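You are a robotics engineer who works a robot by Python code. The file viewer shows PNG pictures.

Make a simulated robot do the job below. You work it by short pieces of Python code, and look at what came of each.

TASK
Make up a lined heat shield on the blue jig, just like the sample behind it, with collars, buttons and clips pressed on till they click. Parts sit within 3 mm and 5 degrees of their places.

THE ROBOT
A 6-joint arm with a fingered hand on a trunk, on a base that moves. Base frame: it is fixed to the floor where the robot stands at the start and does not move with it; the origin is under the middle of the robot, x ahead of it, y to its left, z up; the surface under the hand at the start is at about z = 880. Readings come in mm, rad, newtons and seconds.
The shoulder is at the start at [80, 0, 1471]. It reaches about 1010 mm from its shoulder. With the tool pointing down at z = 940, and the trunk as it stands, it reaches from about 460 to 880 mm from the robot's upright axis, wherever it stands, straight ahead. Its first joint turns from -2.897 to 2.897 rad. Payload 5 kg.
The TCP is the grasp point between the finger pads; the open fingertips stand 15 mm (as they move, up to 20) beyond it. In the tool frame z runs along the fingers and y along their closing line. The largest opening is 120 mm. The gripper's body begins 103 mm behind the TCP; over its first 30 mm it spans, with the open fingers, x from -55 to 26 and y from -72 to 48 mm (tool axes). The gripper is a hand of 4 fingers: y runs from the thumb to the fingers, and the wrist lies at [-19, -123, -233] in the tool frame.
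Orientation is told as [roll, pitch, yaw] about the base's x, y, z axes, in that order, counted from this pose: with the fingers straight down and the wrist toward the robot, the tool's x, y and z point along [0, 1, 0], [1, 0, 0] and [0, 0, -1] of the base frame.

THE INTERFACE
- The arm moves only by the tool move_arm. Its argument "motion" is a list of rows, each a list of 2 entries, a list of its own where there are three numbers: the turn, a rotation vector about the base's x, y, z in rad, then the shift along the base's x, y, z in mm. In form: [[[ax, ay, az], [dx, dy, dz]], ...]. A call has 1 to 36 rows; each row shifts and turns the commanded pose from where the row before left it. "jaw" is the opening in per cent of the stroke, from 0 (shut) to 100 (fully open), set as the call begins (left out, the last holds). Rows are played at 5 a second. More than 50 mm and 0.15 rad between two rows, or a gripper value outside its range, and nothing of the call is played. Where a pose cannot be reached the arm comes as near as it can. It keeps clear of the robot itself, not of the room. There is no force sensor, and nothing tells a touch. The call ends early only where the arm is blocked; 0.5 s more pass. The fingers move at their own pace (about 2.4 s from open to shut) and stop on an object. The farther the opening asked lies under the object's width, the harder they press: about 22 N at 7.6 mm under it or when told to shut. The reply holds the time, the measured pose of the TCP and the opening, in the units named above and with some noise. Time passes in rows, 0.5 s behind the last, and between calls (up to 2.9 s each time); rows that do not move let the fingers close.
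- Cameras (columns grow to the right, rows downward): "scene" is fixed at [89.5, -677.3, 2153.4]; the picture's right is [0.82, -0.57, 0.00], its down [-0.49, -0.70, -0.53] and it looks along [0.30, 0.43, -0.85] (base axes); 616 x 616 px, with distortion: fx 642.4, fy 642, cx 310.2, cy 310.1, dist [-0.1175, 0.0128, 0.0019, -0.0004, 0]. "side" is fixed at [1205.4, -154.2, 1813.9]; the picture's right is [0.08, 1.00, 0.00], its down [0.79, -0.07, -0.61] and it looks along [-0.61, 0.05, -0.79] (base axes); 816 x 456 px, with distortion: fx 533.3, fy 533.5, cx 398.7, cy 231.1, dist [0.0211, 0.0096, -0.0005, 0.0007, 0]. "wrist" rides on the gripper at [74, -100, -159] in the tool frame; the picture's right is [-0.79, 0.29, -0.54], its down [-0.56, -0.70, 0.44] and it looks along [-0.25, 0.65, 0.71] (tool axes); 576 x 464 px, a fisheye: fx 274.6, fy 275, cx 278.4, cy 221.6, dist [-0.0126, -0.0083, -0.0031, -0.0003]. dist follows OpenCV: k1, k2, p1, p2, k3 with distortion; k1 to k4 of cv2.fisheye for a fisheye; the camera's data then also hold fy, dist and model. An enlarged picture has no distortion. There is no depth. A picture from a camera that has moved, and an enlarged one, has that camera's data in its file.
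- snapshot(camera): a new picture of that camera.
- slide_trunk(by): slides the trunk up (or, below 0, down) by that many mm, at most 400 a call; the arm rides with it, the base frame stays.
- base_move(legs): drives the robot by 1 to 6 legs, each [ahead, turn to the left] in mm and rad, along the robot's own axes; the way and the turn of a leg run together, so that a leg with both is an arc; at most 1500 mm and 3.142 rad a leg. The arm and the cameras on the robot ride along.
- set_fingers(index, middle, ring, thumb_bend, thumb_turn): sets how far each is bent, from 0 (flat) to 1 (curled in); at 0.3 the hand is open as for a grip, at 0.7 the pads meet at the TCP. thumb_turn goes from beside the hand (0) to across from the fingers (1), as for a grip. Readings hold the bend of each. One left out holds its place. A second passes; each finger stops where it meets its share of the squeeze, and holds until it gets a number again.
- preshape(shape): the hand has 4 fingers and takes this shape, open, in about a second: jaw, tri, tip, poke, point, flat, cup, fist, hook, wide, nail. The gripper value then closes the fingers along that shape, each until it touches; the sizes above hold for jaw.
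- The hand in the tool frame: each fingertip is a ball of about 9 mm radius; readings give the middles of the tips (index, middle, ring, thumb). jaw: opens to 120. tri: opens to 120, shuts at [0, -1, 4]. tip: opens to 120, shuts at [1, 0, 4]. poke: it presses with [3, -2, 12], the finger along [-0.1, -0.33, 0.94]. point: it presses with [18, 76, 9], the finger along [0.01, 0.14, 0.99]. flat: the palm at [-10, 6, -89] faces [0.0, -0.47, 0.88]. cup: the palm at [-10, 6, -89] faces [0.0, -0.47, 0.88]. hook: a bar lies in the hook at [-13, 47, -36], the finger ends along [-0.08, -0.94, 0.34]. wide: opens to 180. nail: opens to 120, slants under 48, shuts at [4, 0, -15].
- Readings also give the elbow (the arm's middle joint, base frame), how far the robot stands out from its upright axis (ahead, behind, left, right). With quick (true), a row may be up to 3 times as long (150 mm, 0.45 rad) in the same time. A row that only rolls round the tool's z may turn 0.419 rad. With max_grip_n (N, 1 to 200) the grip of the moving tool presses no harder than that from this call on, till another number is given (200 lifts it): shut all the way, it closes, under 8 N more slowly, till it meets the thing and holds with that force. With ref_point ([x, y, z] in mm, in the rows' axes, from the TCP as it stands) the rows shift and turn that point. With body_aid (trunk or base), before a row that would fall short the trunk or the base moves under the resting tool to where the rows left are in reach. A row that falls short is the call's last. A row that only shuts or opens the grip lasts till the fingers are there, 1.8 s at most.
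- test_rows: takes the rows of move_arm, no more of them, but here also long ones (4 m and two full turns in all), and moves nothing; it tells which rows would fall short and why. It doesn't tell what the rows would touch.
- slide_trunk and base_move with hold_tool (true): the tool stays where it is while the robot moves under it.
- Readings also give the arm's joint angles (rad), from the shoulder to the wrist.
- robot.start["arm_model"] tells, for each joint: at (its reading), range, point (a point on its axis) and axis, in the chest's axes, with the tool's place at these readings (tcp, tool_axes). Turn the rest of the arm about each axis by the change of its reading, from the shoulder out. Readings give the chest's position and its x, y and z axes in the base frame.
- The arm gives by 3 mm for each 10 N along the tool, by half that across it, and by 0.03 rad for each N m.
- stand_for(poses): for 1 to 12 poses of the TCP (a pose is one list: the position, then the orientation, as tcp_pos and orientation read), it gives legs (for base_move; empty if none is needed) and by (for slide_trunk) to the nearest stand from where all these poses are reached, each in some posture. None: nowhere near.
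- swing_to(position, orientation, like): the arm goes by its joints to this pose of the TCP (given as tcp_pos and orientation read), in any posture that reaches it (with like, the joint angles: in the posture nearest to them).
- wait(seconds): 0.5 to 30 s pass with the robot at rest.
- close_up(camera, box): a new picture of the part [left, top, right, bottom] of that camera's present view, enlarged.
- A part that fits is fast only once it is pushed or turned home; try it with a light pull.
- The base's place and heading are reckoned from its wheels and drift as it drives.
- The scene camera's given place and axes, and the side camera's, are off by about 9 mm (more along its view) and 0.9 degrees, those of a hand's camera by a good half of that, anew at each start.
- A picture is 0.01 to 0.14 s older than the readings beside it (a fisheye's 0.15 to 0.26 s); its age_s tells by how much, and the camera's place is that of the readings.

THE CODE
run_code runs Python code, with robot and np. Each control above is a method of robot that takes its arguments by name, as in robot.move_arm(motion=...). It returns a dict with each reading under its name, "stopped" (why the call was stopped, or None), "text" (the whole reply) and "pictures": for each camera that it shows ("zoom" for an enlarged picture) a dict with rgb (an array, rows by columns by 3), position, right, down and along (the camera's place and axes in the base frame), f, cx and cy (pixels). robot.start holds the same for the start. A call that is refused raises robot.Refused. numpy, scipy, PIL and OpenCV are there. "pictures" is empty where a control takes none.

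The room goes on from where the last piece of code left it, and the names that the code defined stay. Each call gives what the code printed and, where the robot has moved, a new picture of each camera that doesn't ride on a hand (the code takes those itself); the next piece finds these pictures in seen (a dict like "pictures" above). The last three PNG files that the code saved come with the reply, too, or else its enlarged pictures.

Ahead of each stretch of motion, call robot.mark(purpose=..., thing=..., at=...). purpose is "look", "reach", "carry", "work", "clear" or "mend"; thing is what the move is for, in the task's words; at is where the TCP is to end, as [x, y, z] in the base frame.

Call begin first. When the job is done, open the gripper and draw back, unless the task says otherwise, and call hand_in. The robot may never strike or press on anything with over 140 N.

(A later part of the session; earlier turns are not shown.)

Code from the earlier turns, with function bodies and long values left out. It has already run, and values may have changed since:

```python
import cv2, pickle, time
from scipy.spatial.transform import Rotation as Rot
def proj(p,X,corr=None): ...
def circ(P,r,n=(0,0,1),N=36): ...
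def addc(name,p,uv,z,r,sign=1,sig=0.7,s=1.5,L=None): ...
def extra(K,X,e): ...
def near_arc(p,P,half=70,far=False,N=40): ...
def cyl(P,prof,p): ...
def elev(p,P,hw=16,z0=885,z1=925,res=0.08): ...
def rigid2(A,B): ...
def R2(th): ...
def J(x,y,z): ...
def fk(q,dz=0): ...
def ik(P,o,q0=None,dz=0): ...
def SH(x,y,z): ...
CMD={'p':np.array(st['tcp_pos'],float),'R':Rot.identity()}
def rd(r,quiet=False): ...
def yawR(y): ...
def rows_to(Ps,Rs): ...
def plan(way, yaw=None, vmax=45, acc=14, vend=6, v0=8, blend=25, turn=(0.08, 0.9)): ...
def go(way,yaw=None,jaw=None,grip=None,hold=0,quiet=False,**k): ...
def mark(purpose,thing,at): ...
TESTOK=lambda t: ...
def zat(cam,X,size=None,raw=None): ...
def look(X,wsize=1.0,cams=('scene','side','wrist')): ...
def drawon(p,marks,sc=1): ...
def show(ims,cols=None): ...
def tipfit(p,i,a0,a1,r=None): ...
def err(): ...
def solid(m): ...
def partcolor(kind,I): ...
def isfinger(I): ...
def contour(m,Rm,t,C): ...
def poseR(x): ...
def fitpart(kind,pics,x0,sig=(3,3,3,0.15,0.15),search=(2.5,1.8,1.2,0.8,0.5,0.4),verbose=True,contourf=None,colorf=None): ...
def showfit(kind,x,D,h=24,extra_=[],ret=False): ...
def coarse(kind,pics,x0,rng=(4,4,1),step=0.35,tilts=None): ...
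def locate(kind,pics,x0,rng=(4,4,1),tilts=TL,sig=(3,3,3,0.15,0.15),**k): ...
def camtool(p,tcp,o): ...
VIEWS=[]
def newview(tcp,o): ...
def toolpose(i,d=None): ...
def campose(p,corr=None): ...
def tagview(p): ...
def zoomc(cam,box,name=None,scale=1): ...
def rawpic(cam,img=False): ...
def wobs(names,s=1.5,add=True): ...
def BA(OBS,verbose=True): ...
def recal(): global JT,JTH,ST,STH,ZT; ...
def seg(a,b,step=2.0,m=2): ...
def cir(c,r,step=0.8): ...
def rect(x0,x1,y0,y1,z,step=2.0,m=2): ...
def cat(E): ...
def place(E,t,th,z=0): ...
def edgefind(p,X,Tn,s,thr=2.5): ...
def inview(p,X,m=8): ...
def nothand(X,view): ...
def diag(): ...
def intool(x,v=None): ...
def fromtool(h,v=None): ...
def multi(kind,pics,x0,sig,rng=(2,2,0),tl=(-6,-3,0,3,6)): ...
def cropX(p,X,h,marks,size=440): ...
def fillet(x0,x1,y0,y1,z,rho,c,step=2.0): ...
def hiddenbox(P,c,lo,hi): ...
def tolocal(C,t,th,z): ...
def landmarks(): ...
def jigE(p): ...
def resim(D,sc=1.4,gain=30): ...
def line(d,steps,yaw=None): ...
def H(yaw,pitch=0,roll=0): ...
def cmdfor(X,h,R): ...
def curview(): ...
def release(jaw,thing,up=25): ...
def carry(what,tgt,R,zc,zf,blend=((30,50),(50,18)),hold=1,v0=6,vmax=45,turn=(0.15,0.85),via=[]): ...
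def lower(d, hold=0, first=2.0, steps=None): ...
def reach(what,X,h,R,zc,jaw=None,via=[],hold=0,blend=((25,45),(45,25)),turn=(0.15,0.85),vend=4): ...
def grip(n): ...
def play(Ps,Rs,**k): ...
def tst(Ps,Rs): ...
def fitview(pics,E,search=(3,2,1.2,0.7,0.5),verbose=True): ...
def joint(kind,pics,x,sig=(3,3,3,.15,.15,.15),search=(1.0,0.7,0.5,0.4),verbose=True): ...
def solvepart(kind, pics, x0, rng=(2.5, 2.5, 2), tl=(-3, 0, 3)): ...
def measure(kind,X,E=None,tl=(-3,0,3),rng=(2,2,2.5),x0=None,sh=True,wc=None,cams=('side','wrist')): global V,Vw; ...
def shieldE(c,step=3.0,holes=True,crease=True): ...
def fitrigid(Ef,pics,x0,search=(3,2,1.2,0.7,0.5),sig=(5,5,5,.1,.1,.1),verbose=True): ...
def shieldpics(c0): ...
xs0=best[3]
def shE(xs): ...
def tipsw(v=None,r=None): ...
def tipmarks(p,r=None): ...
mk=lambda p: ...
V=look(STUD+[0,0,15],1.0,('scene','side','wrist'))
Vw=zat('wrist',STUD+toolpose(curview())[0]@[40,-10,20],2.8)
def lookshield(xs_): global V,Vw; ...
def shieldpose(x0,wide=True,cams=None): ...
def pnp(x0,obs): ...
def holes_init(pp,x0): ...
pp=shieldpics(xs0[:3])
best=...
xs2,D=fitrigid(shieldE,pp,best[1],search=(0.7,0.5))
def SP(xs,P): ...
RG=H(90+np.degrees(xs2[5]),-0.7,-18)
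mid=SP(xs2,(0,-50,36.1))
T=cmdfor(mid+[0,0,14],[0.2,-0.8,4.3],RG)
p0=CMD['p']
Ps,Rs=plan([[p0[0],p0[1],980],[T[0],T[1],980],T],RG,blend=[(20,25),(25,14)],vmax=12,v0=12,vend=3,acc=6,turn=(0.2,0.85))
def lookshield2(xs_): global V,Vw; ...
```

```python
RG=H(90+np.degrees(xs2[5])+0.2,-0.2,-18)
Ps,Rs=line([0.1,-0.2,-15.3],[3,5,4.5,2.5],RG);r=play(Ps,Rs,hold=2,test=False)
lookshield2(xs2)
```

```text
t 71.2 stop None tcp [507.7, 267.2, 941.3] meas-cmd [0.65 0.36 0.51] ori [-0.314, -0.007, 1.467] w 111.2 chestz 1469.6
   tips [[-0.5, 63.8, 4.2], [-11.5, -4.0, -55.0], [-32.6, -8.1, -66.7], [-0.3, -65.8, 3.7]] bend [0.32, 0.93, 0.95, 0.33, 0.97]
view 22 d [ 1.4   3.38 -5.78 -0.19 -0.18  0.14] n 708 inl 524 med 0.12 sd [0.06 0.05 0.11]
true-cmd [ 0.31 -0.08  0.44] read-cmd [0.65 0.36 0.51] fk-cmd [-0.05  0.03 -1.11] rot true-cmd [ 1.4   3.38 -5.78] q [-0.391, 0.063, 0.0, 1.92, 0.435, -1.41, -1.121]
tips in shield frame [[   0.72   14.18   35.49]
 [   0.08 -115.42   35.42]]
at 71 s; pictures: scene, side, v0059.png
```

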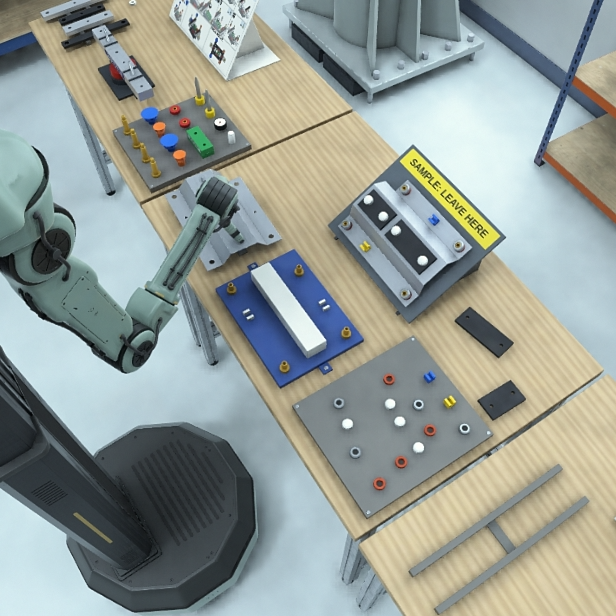

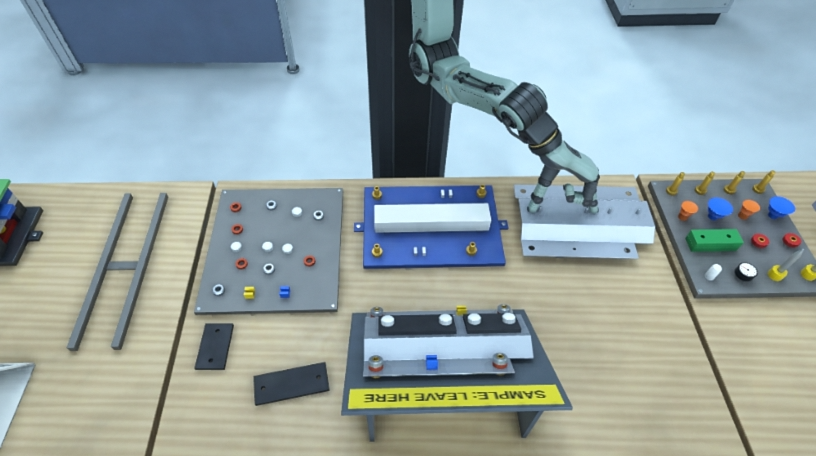

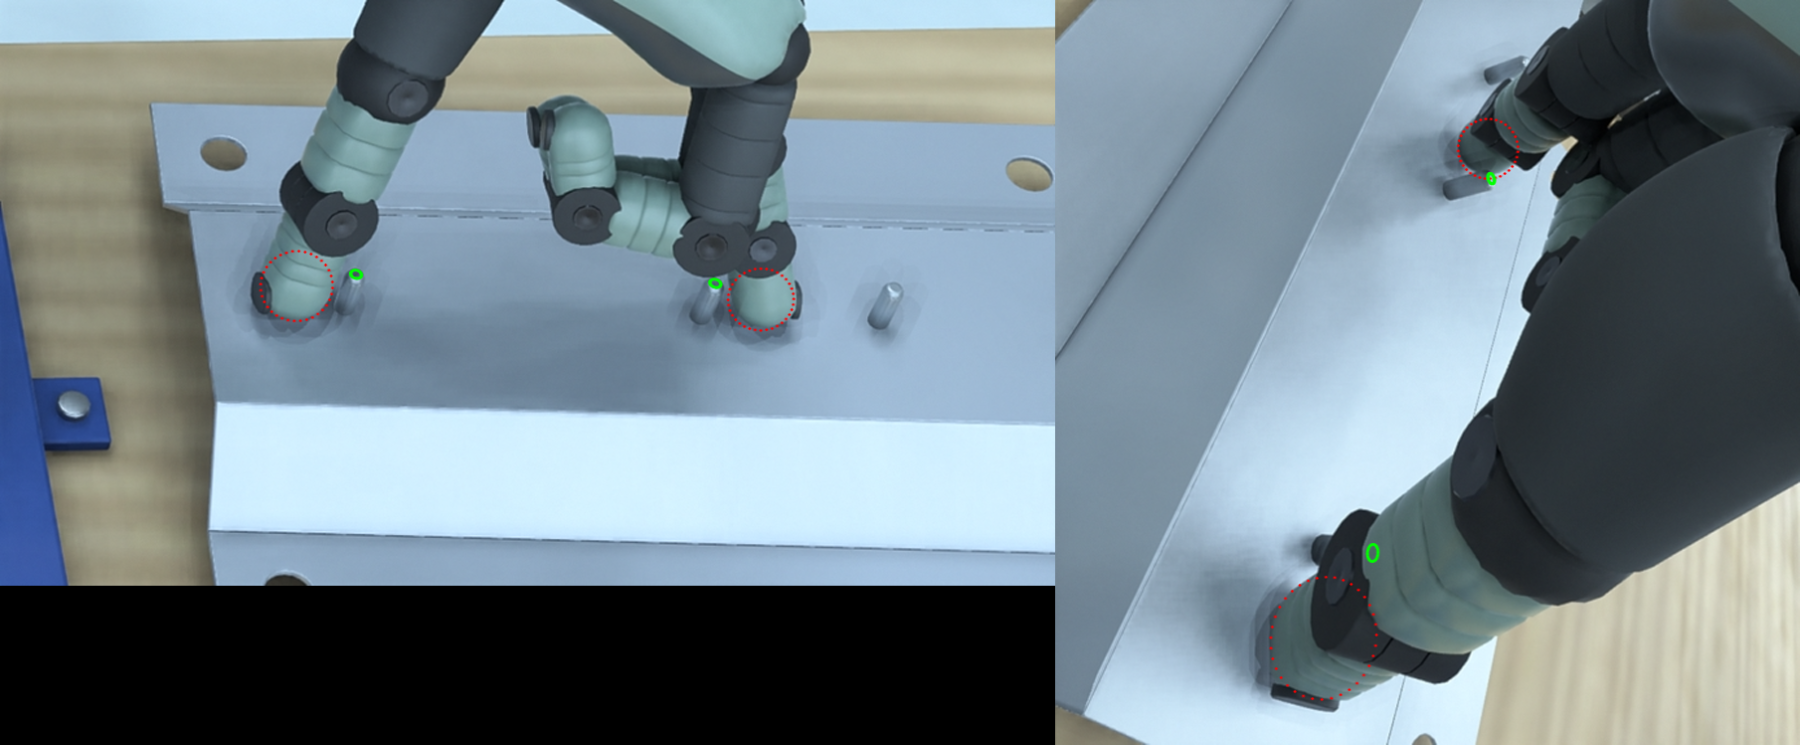

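```python
r=play(*line([-0.5,0,0],[1]),jaw=0,grip=12,hold=4,test=False)
mark('carry','heat shield onto the sleeves',[487,-66,944])
r=play(*line([0,0,10],[1.5,3,3.5,2]),hold=3,test=False)
def shieldpose(x0,dz=(0,),ty=(0,-2,-4,-6,2),tx=(0,),yw=(0,),pp=None,ok=800):
    pp=pp or shieldpics(x0[:3]);best=None
    for a in tx:
      for w in yw:
        for z in dz:
          for b in ty:
            s_=x0+np.r_[-36*np.radians(b),0,z,np.radians(a),np.radians(b),np.radians(w)]
            xx,D=fitrigid(shieldE,pp,s_,search=(5,3,2,1.2,0.7),verbose=False)
            r0=np.concatenate([((proj(p,P)-q)*nn).sum(1)/ppm for p,P,q,nn,ppm in D]);s=np.exp(-0.5*(r0/0.2)**2).sum()
            if best is None or s>best[0]: best=(s,xx)
            if s>ok: break
          if best[0]>ok: break
        if best[0]>ok: break
      if best[0]>ok: break
    xx,D=fitrigid(shieldE,pp,best[1],search=(0.7,0.5));print('score',round(best[0]));return xx,D
xs3,D=shieldpose(xs2+[0,0,9,0,0,0],tx=(0,1.5,-1.5));show(resim(D[:1],1.3)+resim(D[2:],1.2))
lookshield2(xs3)
```

```text
t 72.9 stop None tcp [507.8, 266.5, 941.5] meas-cmd [ 1.25 -0.34  0.71] ori [-0.311, -0.007, 1.465] w 99.7 chestz 1469.6
   tips [[-1.1, 55.6, 4.6], [-10.2, -4.5, -66.1], [-33.3, -6.4, -73.8], [-1.5, -59.0, 3.7]] bend [0.37, 0.99, 1.0, 0.37, 0.99]
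t 74.8 stop None tcp [507.2, 266.2, 951.0] meas-cmd [ 0.65 -0.64  0.21] ori [-0.314, -0.002, 1.467] w 99.4 chestz 1469.6
   tips [[-0.6, 55.9, 4.8], [-10.4, -2.6, -69.2], [-33.1, -5.0, -78.2], [-0.6, -59.2, 4.2]] bend [0.38, 1.0, 1.0, 0.37, 0.99]
pose [511.63 316.16 909.35] [-0.73 -1.74 -5.25] n [489, 406, 633] inl 1071 med 0.15 sd [0.02 0.05 0.05] [0.02 0.03 0.02]
score 978
view 23 d [-4.95  5.72  1.11 -0.49 -0.44  0.31] n 724 inl 524 med 0.14 sd [0.06 0.06 0.11]
true-cmd [ 0.01 -0.34  0.61] read-cmd [ 0.65 -0.64  0.21] fk-cmd [-0.39 -0.35 -1.08] rot true-cmd [-4.95  5.72  1.11] q [-0.393, 0.07, 0.0, 1.944, 0.429, -1.44, -1.108]
tips in shield frame [[   3.51    5.57   37.51]
 [   1.67 -109.52   37.23]]
at 75 s; pictures: scene, side, v0060.png, v0061.png
```

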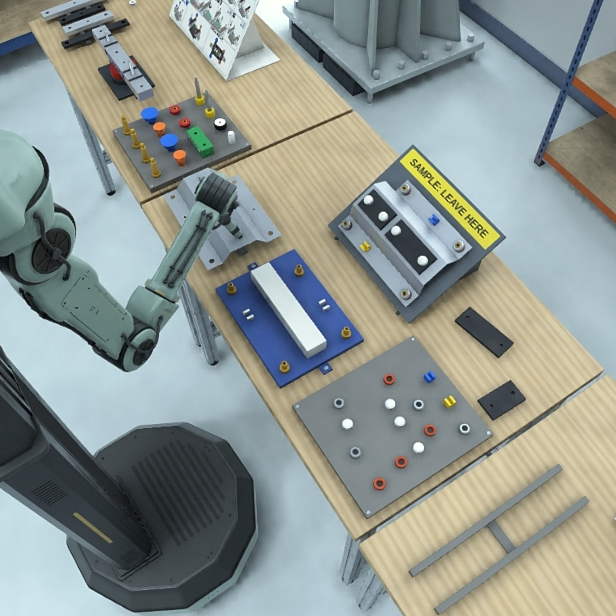

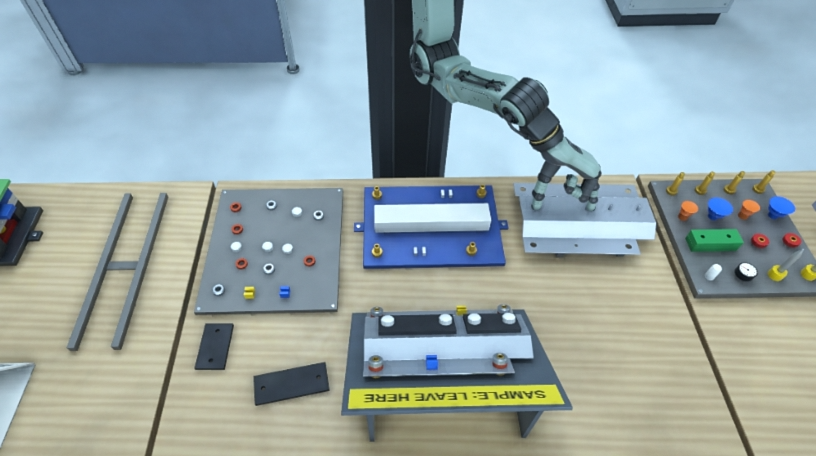

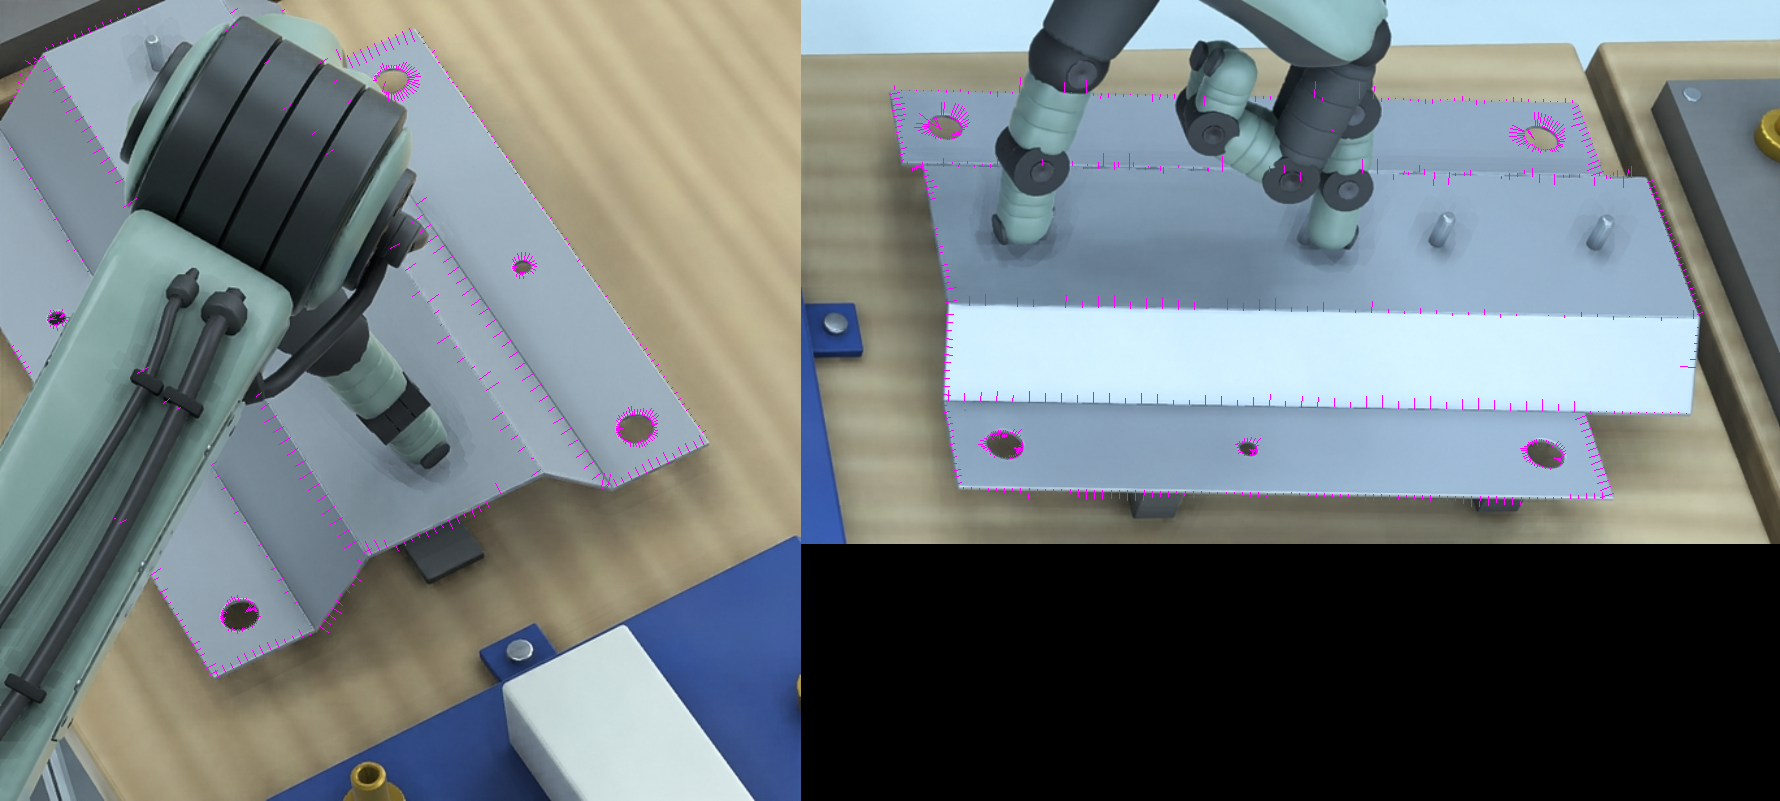

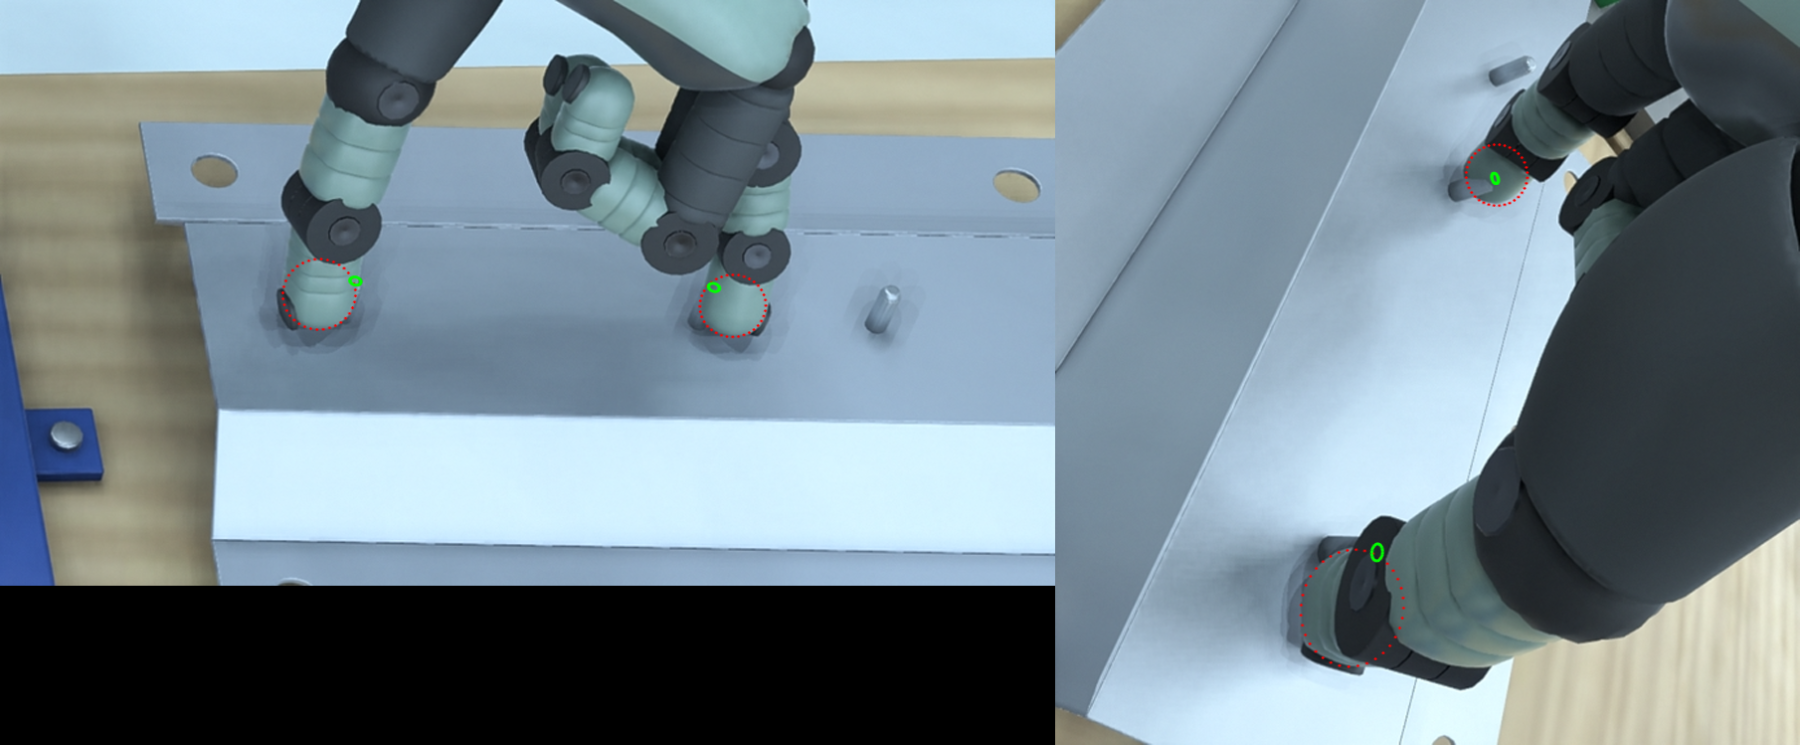

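```python
r=play([],[],jaw=0,grip=6,hold=2)
xs4,D=shieldpose(xs3,ty=(0,-2,2),tx=(0,1.5,-1.5))
lookshield2(xs4)
```

```text
t 75.6 stop None tcp [507.2, 266.2, 951.0] meas-cmd [ 0.65 -0.64  0.21] ori [-0.314, -0.002, 1.467] w 97.7 chestz 1469.6
   tips [[-0.4, 56.2, 4.8], [-10.4, -2.6, -69.2], [-33.1, -5.0, -78.2], [-0.6, -59.2, 4.2]] bend [0.37, 1.0, 1.0, 0.37, 0.98]
pose [511.56 316.16 909.3 ] [-0.76 -1.96 -5.5 ] n [481, 403, 626] inl 1047 med 0.15 sd [0.02 0.05 0.05] [0.02 0.03 0.02]
score 975
view 24 d [-6.68  0.37  3.09 -0.54 -0.38  0.26] n 735 inl 537 med 0.14 sd [0.06 0.06 0.11]
true-cmd [-0.04 -0.28  0.56] read-cmd [ 0.65 -0.64  0.21] fk-cmd [-0.39 -0.35 -1.08] rot true-cmd [-6.68  0.37  3.09] q [-0.393, 0.07, 0.0, 1.944, 0.429, -1.44, -1.108]
tips in shield frame [[   3.37    5.95   37.4 ]
 [   2.47 -109.45   37.29]]
at 76 s; pictures: scene, side, v0062.png
```

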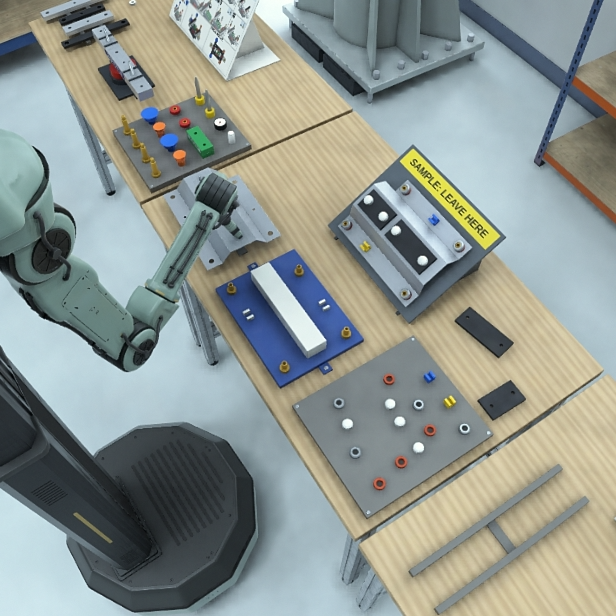

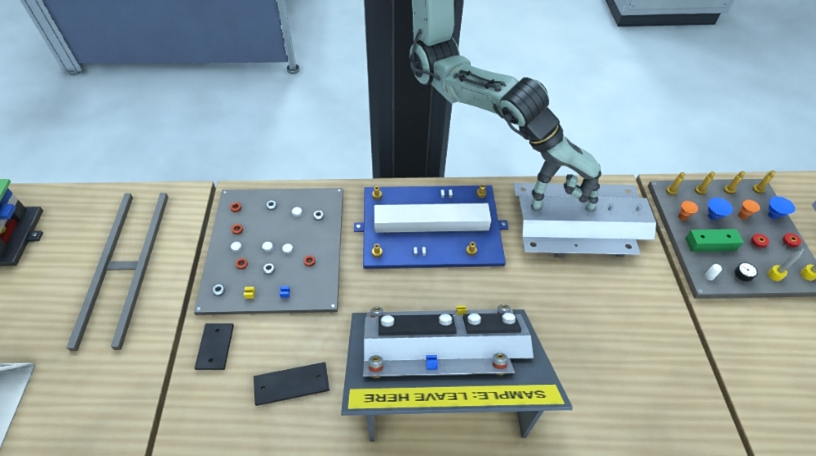

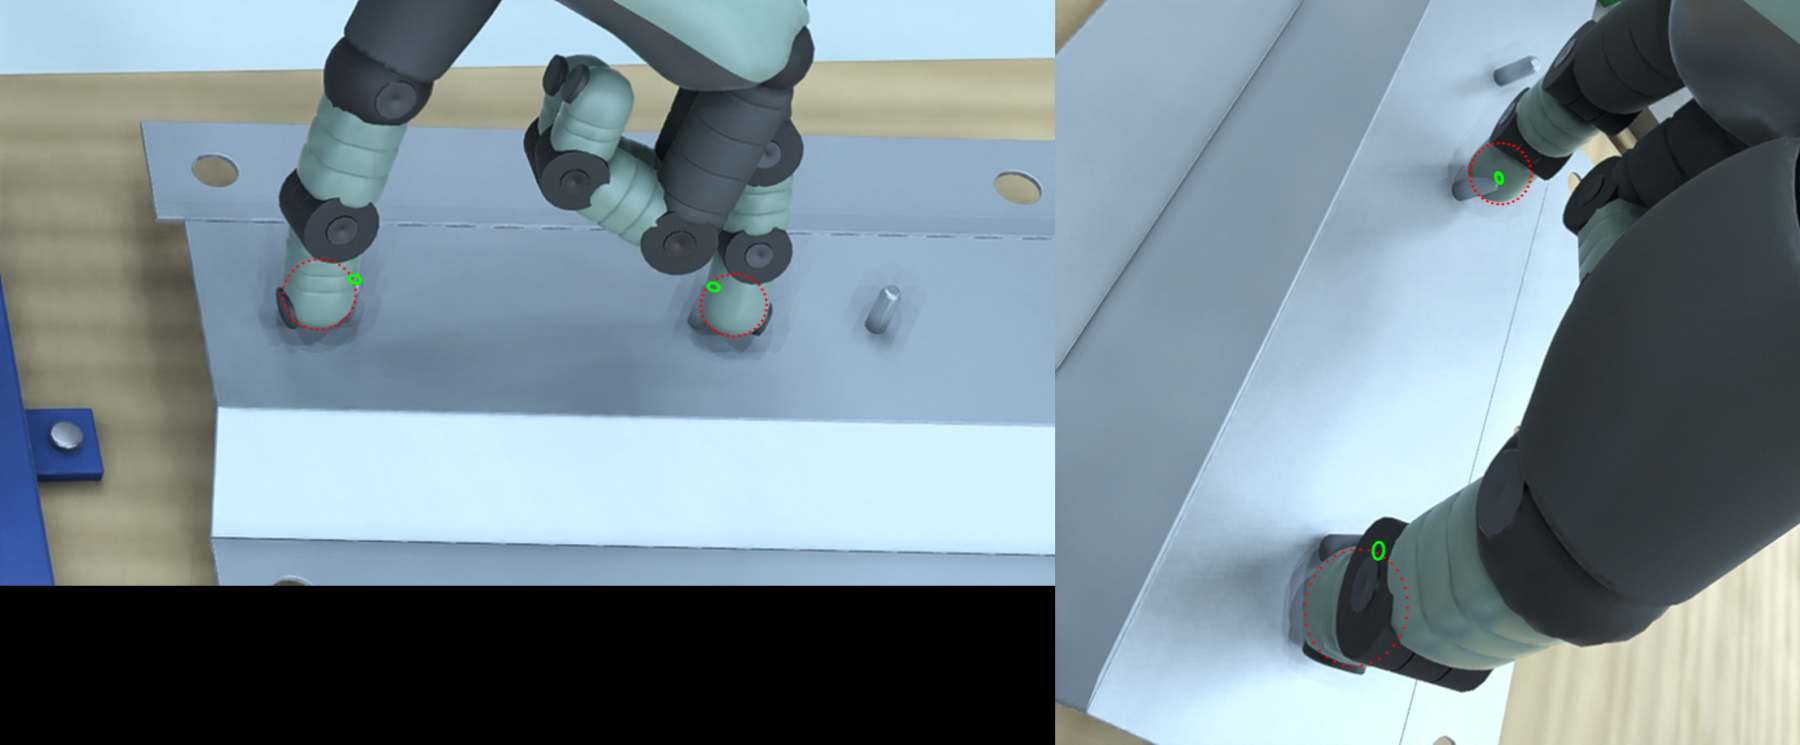

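```python
r=play([],[],hold=3)
xs5,D=shieldpose(xs4,ty=(0,-2,2),tx=(0,1.5,-1.5))
for xx in (xs2,xs3,xs4,xs5): print(SP(xx,(0,0,37.4)),SP(xx,(0,-100,37.4)),np.degrees(xx[3:]))
```

```text
t 76.3 stop None tcp [507.2, 266.2, 951.0] meas-cmd [ 0.65 -0.64  0.21] ori [-0.314, -0.002, 1.467] w 97.8 chestz 1469.6
   tips [[-0.4, 56.2, 4.8], [-10.4, -2.6, -69.2], [-33.1, -5.0, -78.2], [-0.6, -59.2, 4.2]] bend [0.37, 1.0, 1.0, 0.37, 0.98]
pose [511.62 315.89 908.5 ] [-1.28 -2.92 -5.17] n [482, 406, 636] inl 1057 med 0.15 sd [0.02 0.05 0.04] [0.02 0.03 0.02]
score 983
[514.02 315.97 939.57] [502.98 216.58 939.49] [ 0.04 -0.02 -6.34]
[510.49 316.64 946.73] [501.33 217.07 947.72] [-0.73 -1.74 -5.25]
[510.28 316.65 946.67] [500.67 217.12 947.66] [-0.76 -1.96 -5.5 ]
[509.71 316.72 945.84] [500.66 217.15 947.6 ] [-1.28 -2.92 -5.17]
at 76 s; pictures: scene, side, 322_zoom.png, 323_zoom.png, 324_zoom.png
```

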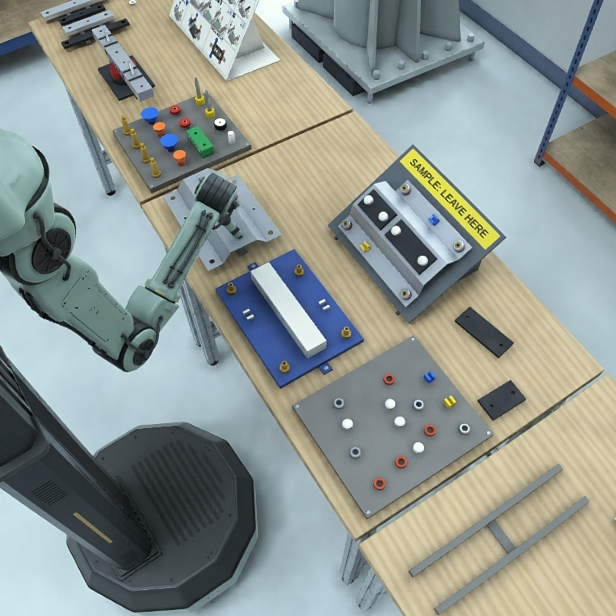

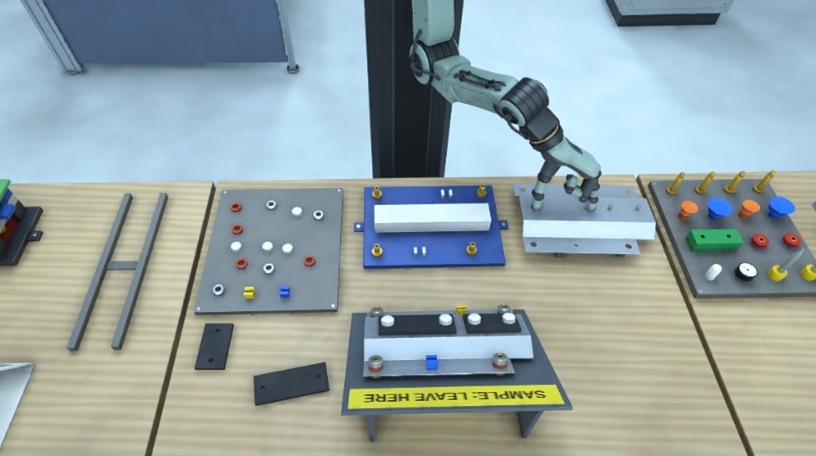

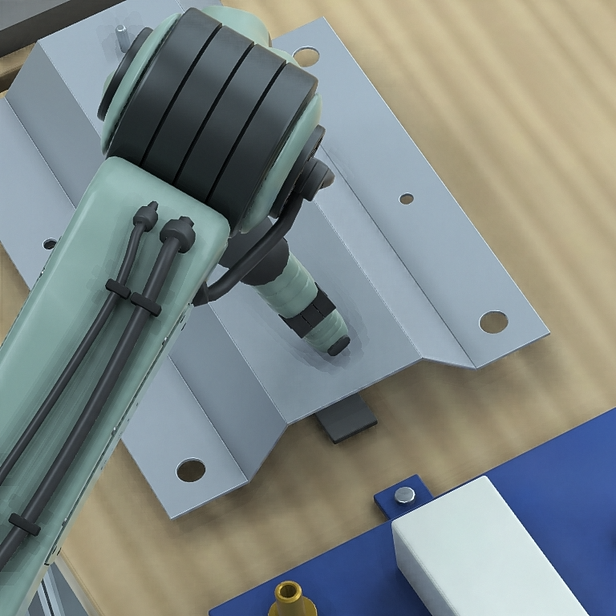

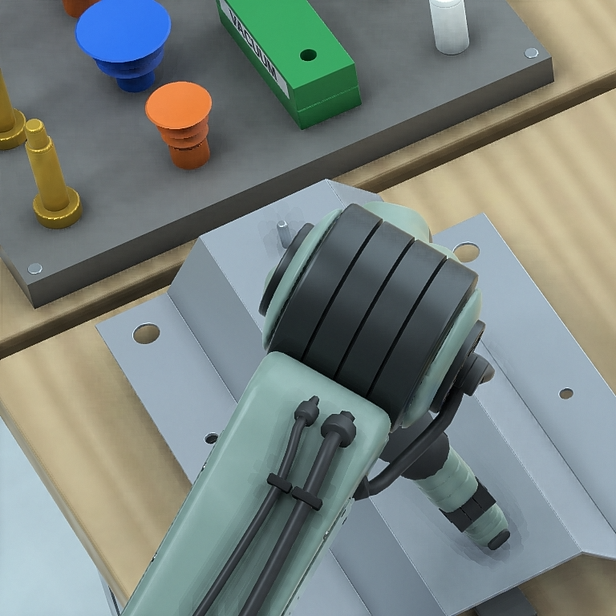

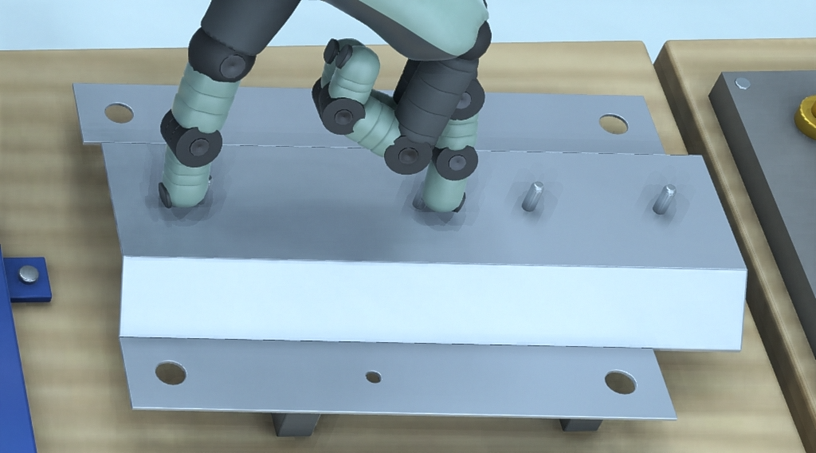

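```python
mark('mend','heat shield back onto its stand',CMD['p']-[0,0,7])
r=play(*line([0,0,-7.3],[4,3.3]),grip=10,test=False,quiet=True)
r=play([],[],jaw=93,hold=2)
xs6,D=shieldpose(np.r_[510,316.5,902.2,0,0,np.radians(-5.2)],ty=(0,),yw=(0,1.5,-1.5,3))
lookshield2(xs6)
```

```text
t 78.9 stop None tcp [506.7, 267.7, 943.3] meas-cmd [ 0.15  0.86 -0.19] ori [-0.314, -0.005, 1.467] w 111.8 chestz 1469.6
   tips [[-0.3, 61.6, 5.0], [-10.9, -4.0, -54.3], [-33.3, -8.6, -66.5], [-1.0, -65.8, 2.6]] bend [0.33, 0.93, 0.95, 0.32, 0.98]
pose [513.35 319.26 902.13] [ 0.14  0.57 -6.06] n [131, 129, 197] inl 285 med 0.19 sd [0.05 0.08 0.1 ] [0.03 0.06 0.03]
score 279
view 25 d [ 3.22  4.83  3.96 -0.28  0.29 -1.08] n 221 inl 155 med 0.12 sd [0.18 0.07 0.23]
true-cmd [ 0.22  0.39 -0.78] read-cmd [ 0.15  0.86 -0.19] fk-cmd [-0.78  0.77 -0.85] rot true-cmd [3.22 4.83 3.96] q [-0.394, 0.063, 0.0, 1.929, 0.433, -1.417, -1.117]
tips in shield frame [[   0.23    9.25   36.29]
 [   0.47 -118.16   38.17]]
at 79 s; pictures: scene, side, v0063.png
```

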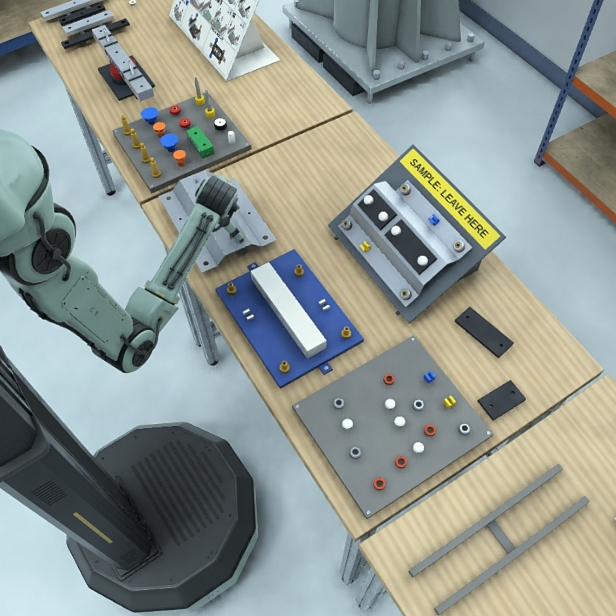

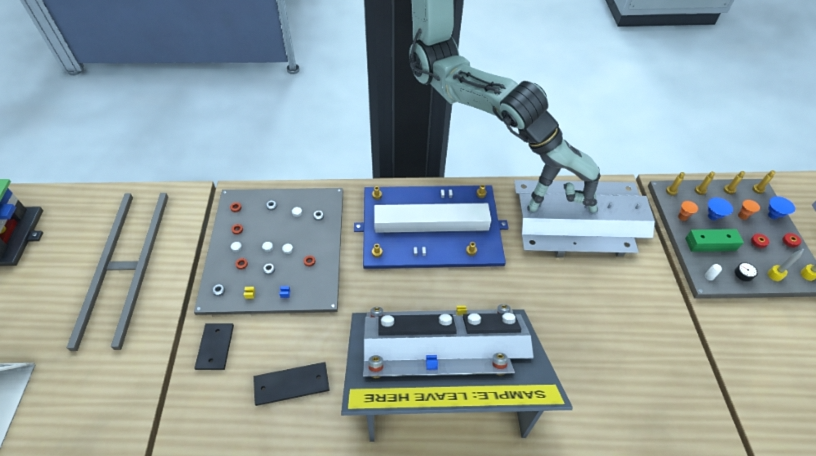

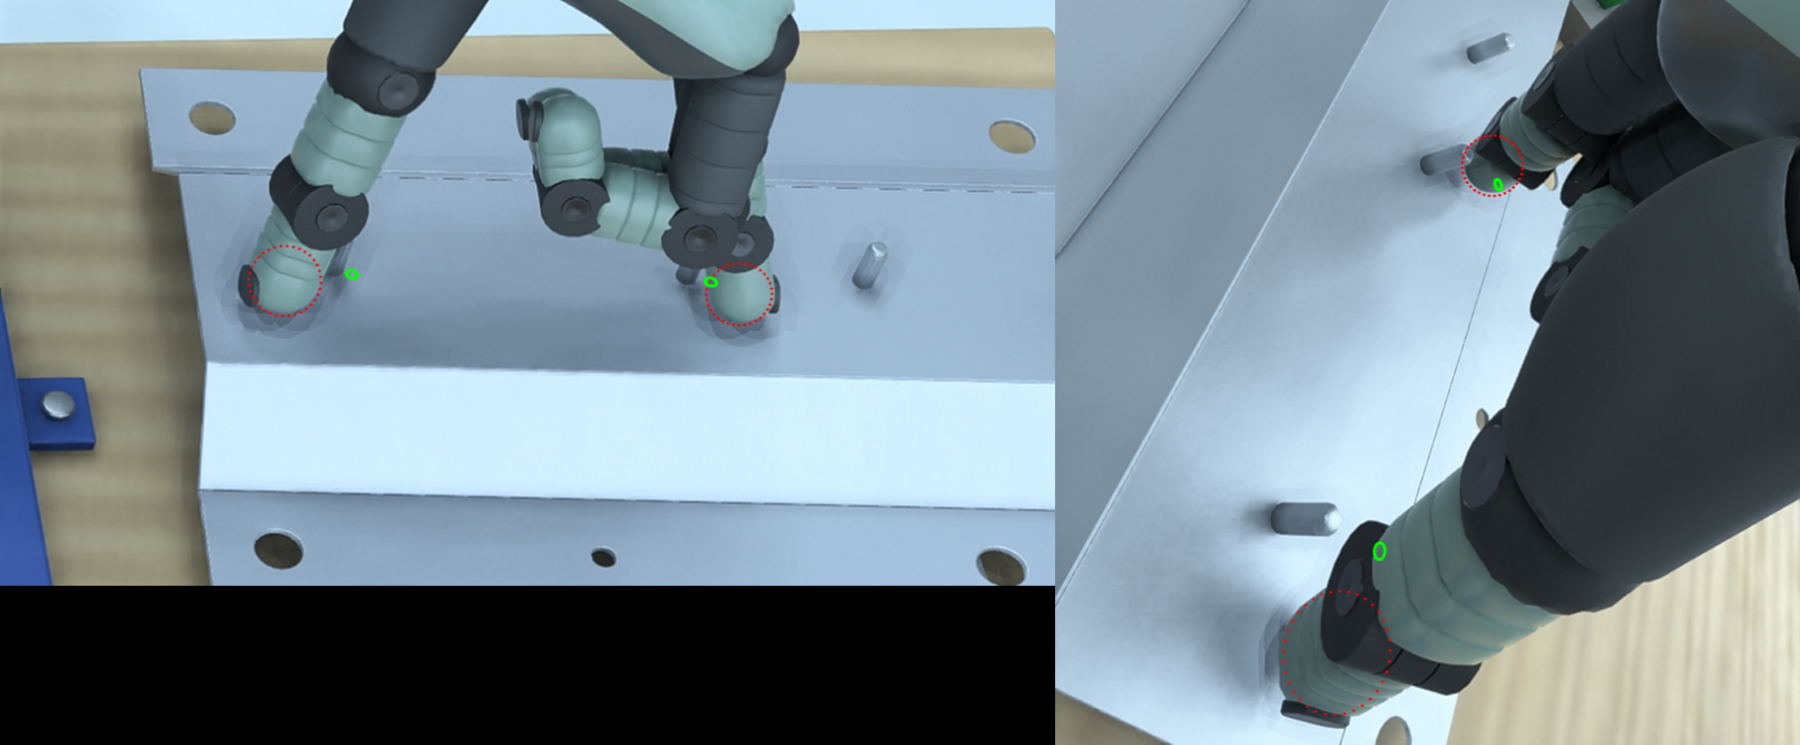

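```python
p=V['side']
xi=pnp(xs2,[(p,P,(np.array(u)+0.5)/1.3*(1800/1800)*(816*1.3/1055)-0.5) for P,u in [((-80,-120,0),(212,117)),((-80,120,0),(1012,137)),((80,-120,0),(278,551)),((80,80,0),(1000,566)),((80,-30,0),(603,558)),((0,50,41.1),(878,247))]])
xi[2]=902.2;xi[3:5]=0
xs6,D=shieldpose(xi,ty=(0,),dz=(0,),yw=(0,1,-1));show(resim(D[:1],1.3)+resim(D[2:],1.2))
VIEWS[curview()]['d'][:]=0
lookshield2(xs6)
```

```text
pnp [499.5  320.63 901.69] [ 0.09  0.21 -6.16] 0.9035517263251904
pose [499.78 320.63 902.2 ] [ 0.04 -0.04 -6.21] n [459, 405, 633] inl 1046 med 0.15 sd [0.02 0.05 0.05] [0.02 0.03 0.02]
score 970
view 25 d [-2.46  5.09  1.93 -0.75  0.33 -0.1 ] n 746 inl 558 med 0.11 sd [0.06 0.06 0.11]
true-cmd [-0.25  0.43  0.2 ] read-cmd [ 0.15  0.86 -0.19] fk-cmd [-0.78  0.77 -0.85] rot true-cmd [-2.46  5.09  1.93] q [-0.394, 0.063, 0.0, 1.929, 0.433, -1.417, -1.117]
tips in shield frame [[  13.89    9.3    36.83]
 [  14.22 -118.1    39.37]]
at 79 s; pictures: v0064.png, v0065.png
```

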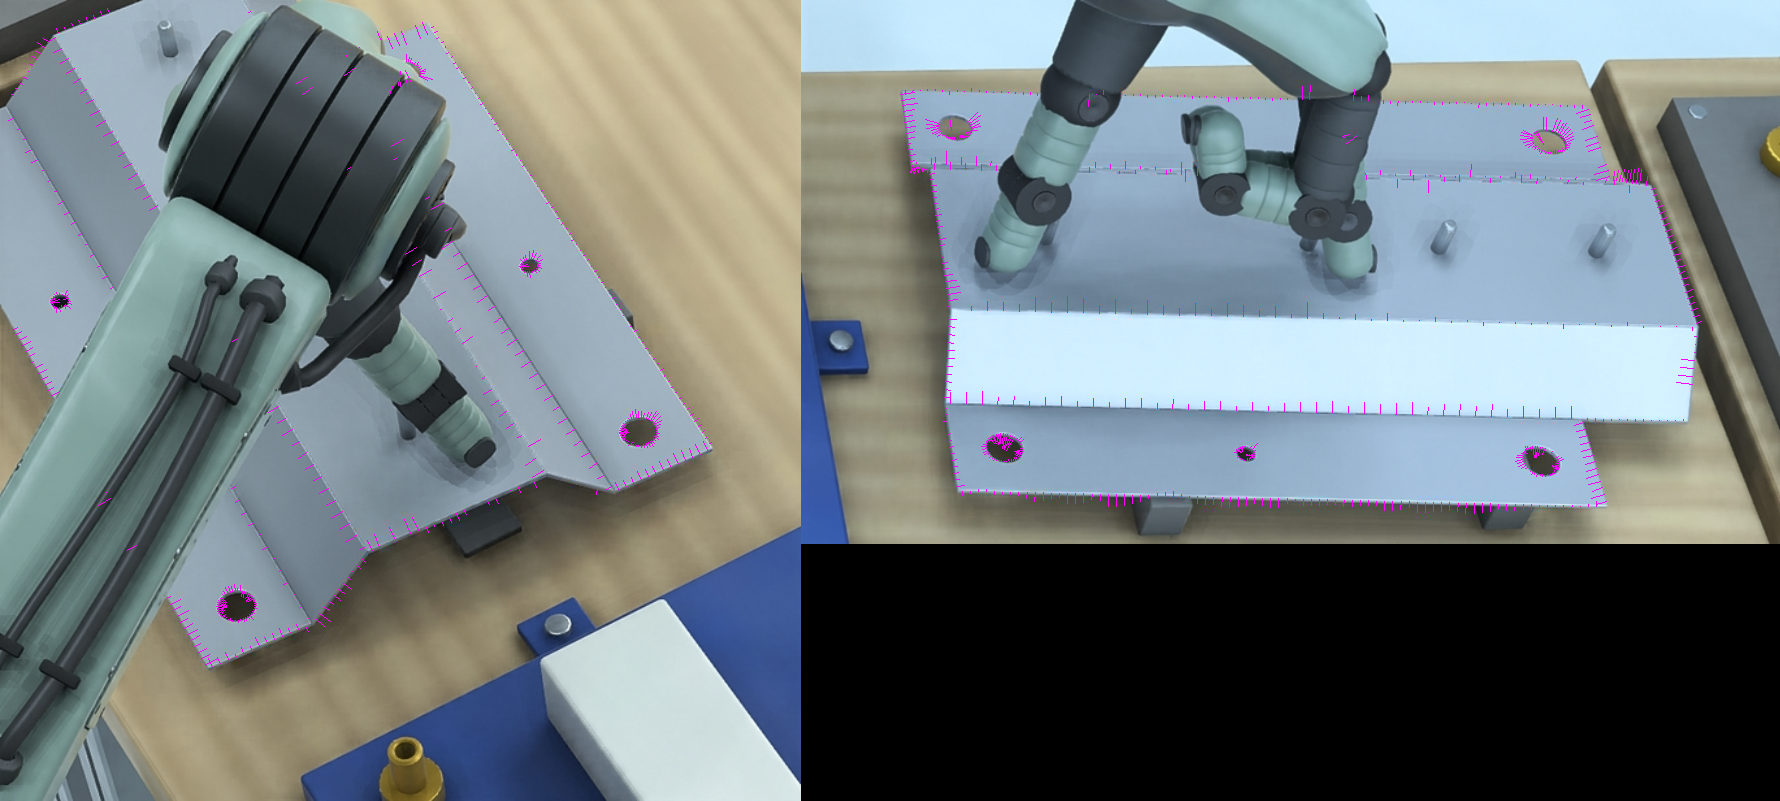

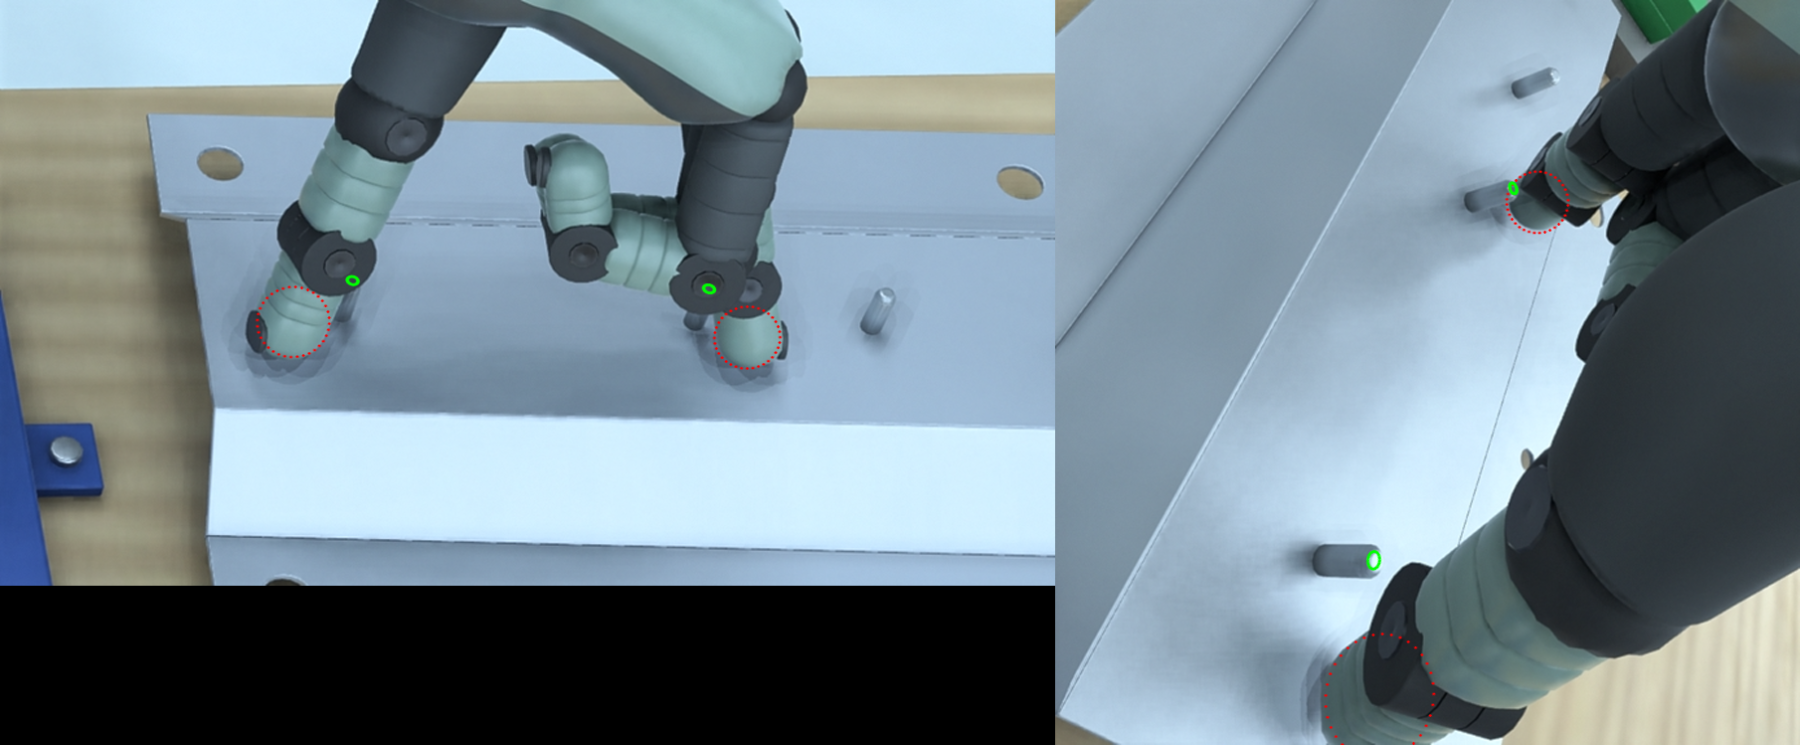

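```python
for dz in (60,85):
  for rl in (0,-3):
    R=H(86.8,-0.5,rl)
    for nm,P in (('pick',[495,270,942]),('mid',[490,60,972]),('over',[488.5,-66,969]),('down',[488.5,-66,950])):
        q=None
        for u in np.linspace(0.3,1,3): q,c=ik(np.array(P,float),(Rot.from_rotvec(R.as_rotvec()*u)).as_euler('xyz'),q,dz)
        print(dz,rl,nm,q,fk(q,dz)[2][3])
p=zat('side',SP(xs6,(0,-50,50)));show(cv2.resize(p['rgb'],None,fx=2,fy=2,interpolation=cv2.INTER_CUBIC))
```

```text
60 0 pick [-0.33  0.18  0.    1.61  0.6  -1.53 -1.13] [ 185.22   35.5  1136.49]
60 0 mid [ 0.15  0.14  0.    1.76  0.69 -1.89 -1.44] [ 171.99  -14.61 1131.81]
60 0 over [ 0.43  0.22  0.    1.64  0.68 -2.02 -1.68] [ 194.33  -52.52 1140.92]
60 0 down [ 0.43  0.21  0.    1.59  0.67 -1.98 -1.72] [ 191.85  -51.39 1140.04]
60 -3 pick [-0.34  0.15  0.    1.65  0.58 -1.49 -1.15] [ 174.55   33.   1133.55]
60 -3 mid [ 0.16  0.11  0.    1.8   0.69 -1.85 -1.47] [ 160.64  -13.09 1129.28]
60 -3 over [ 0.44  0.19  0.    1.68  0.69 -2.   -1.71] [ 184.18  -49.16 1137.62]
60 -3 down [ 0.44  0.18  0.    1.63  0.68 -1.96 -1.75] [ 181.5   -47.91 1136.76]
85 0 pick [-0.33  0.18  0.    1.54  0.6  -1.47 -1.17] [ 183.5    34.92 1160.98]
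85 0 mid [ 0.15  0.13  0.    1.7   0.68 -1.83 -1.49] [ 167.75  -13.95 1155.82]
85 0 over [ 0.43  0.21  0.    1.58  0.66 -1.97 -1.73] [ 191.24  -51.12 1164.83]
85 0 down [ 0.43  0.21  0.    1.53  0.65 -1.93 -1.77] [ 189.91  -50.51 1164.37]
85 -3 pick [-0.34  0.15  0.    1.58  0.58 -1.43 -1.19] [ 172.59   32.32 1158.03]
85 -3 mid [ 0.16  0.1   0.    1.74  0.68 -1.8  -1.52] [ 156.15  -12.38 1153.37]
85 -3 over [ 0.44  0.18  0.    1.62  0.67 -1.94 -1.76] [ 180.84  -47.6  1161.55]
85 -3 down [ 0.44  0.18  0.    1.57  0.66 -1.9  -1.8 ] [ 179.31  -46.89 1161.07]
at 79 s; pictures: v0066.png
```

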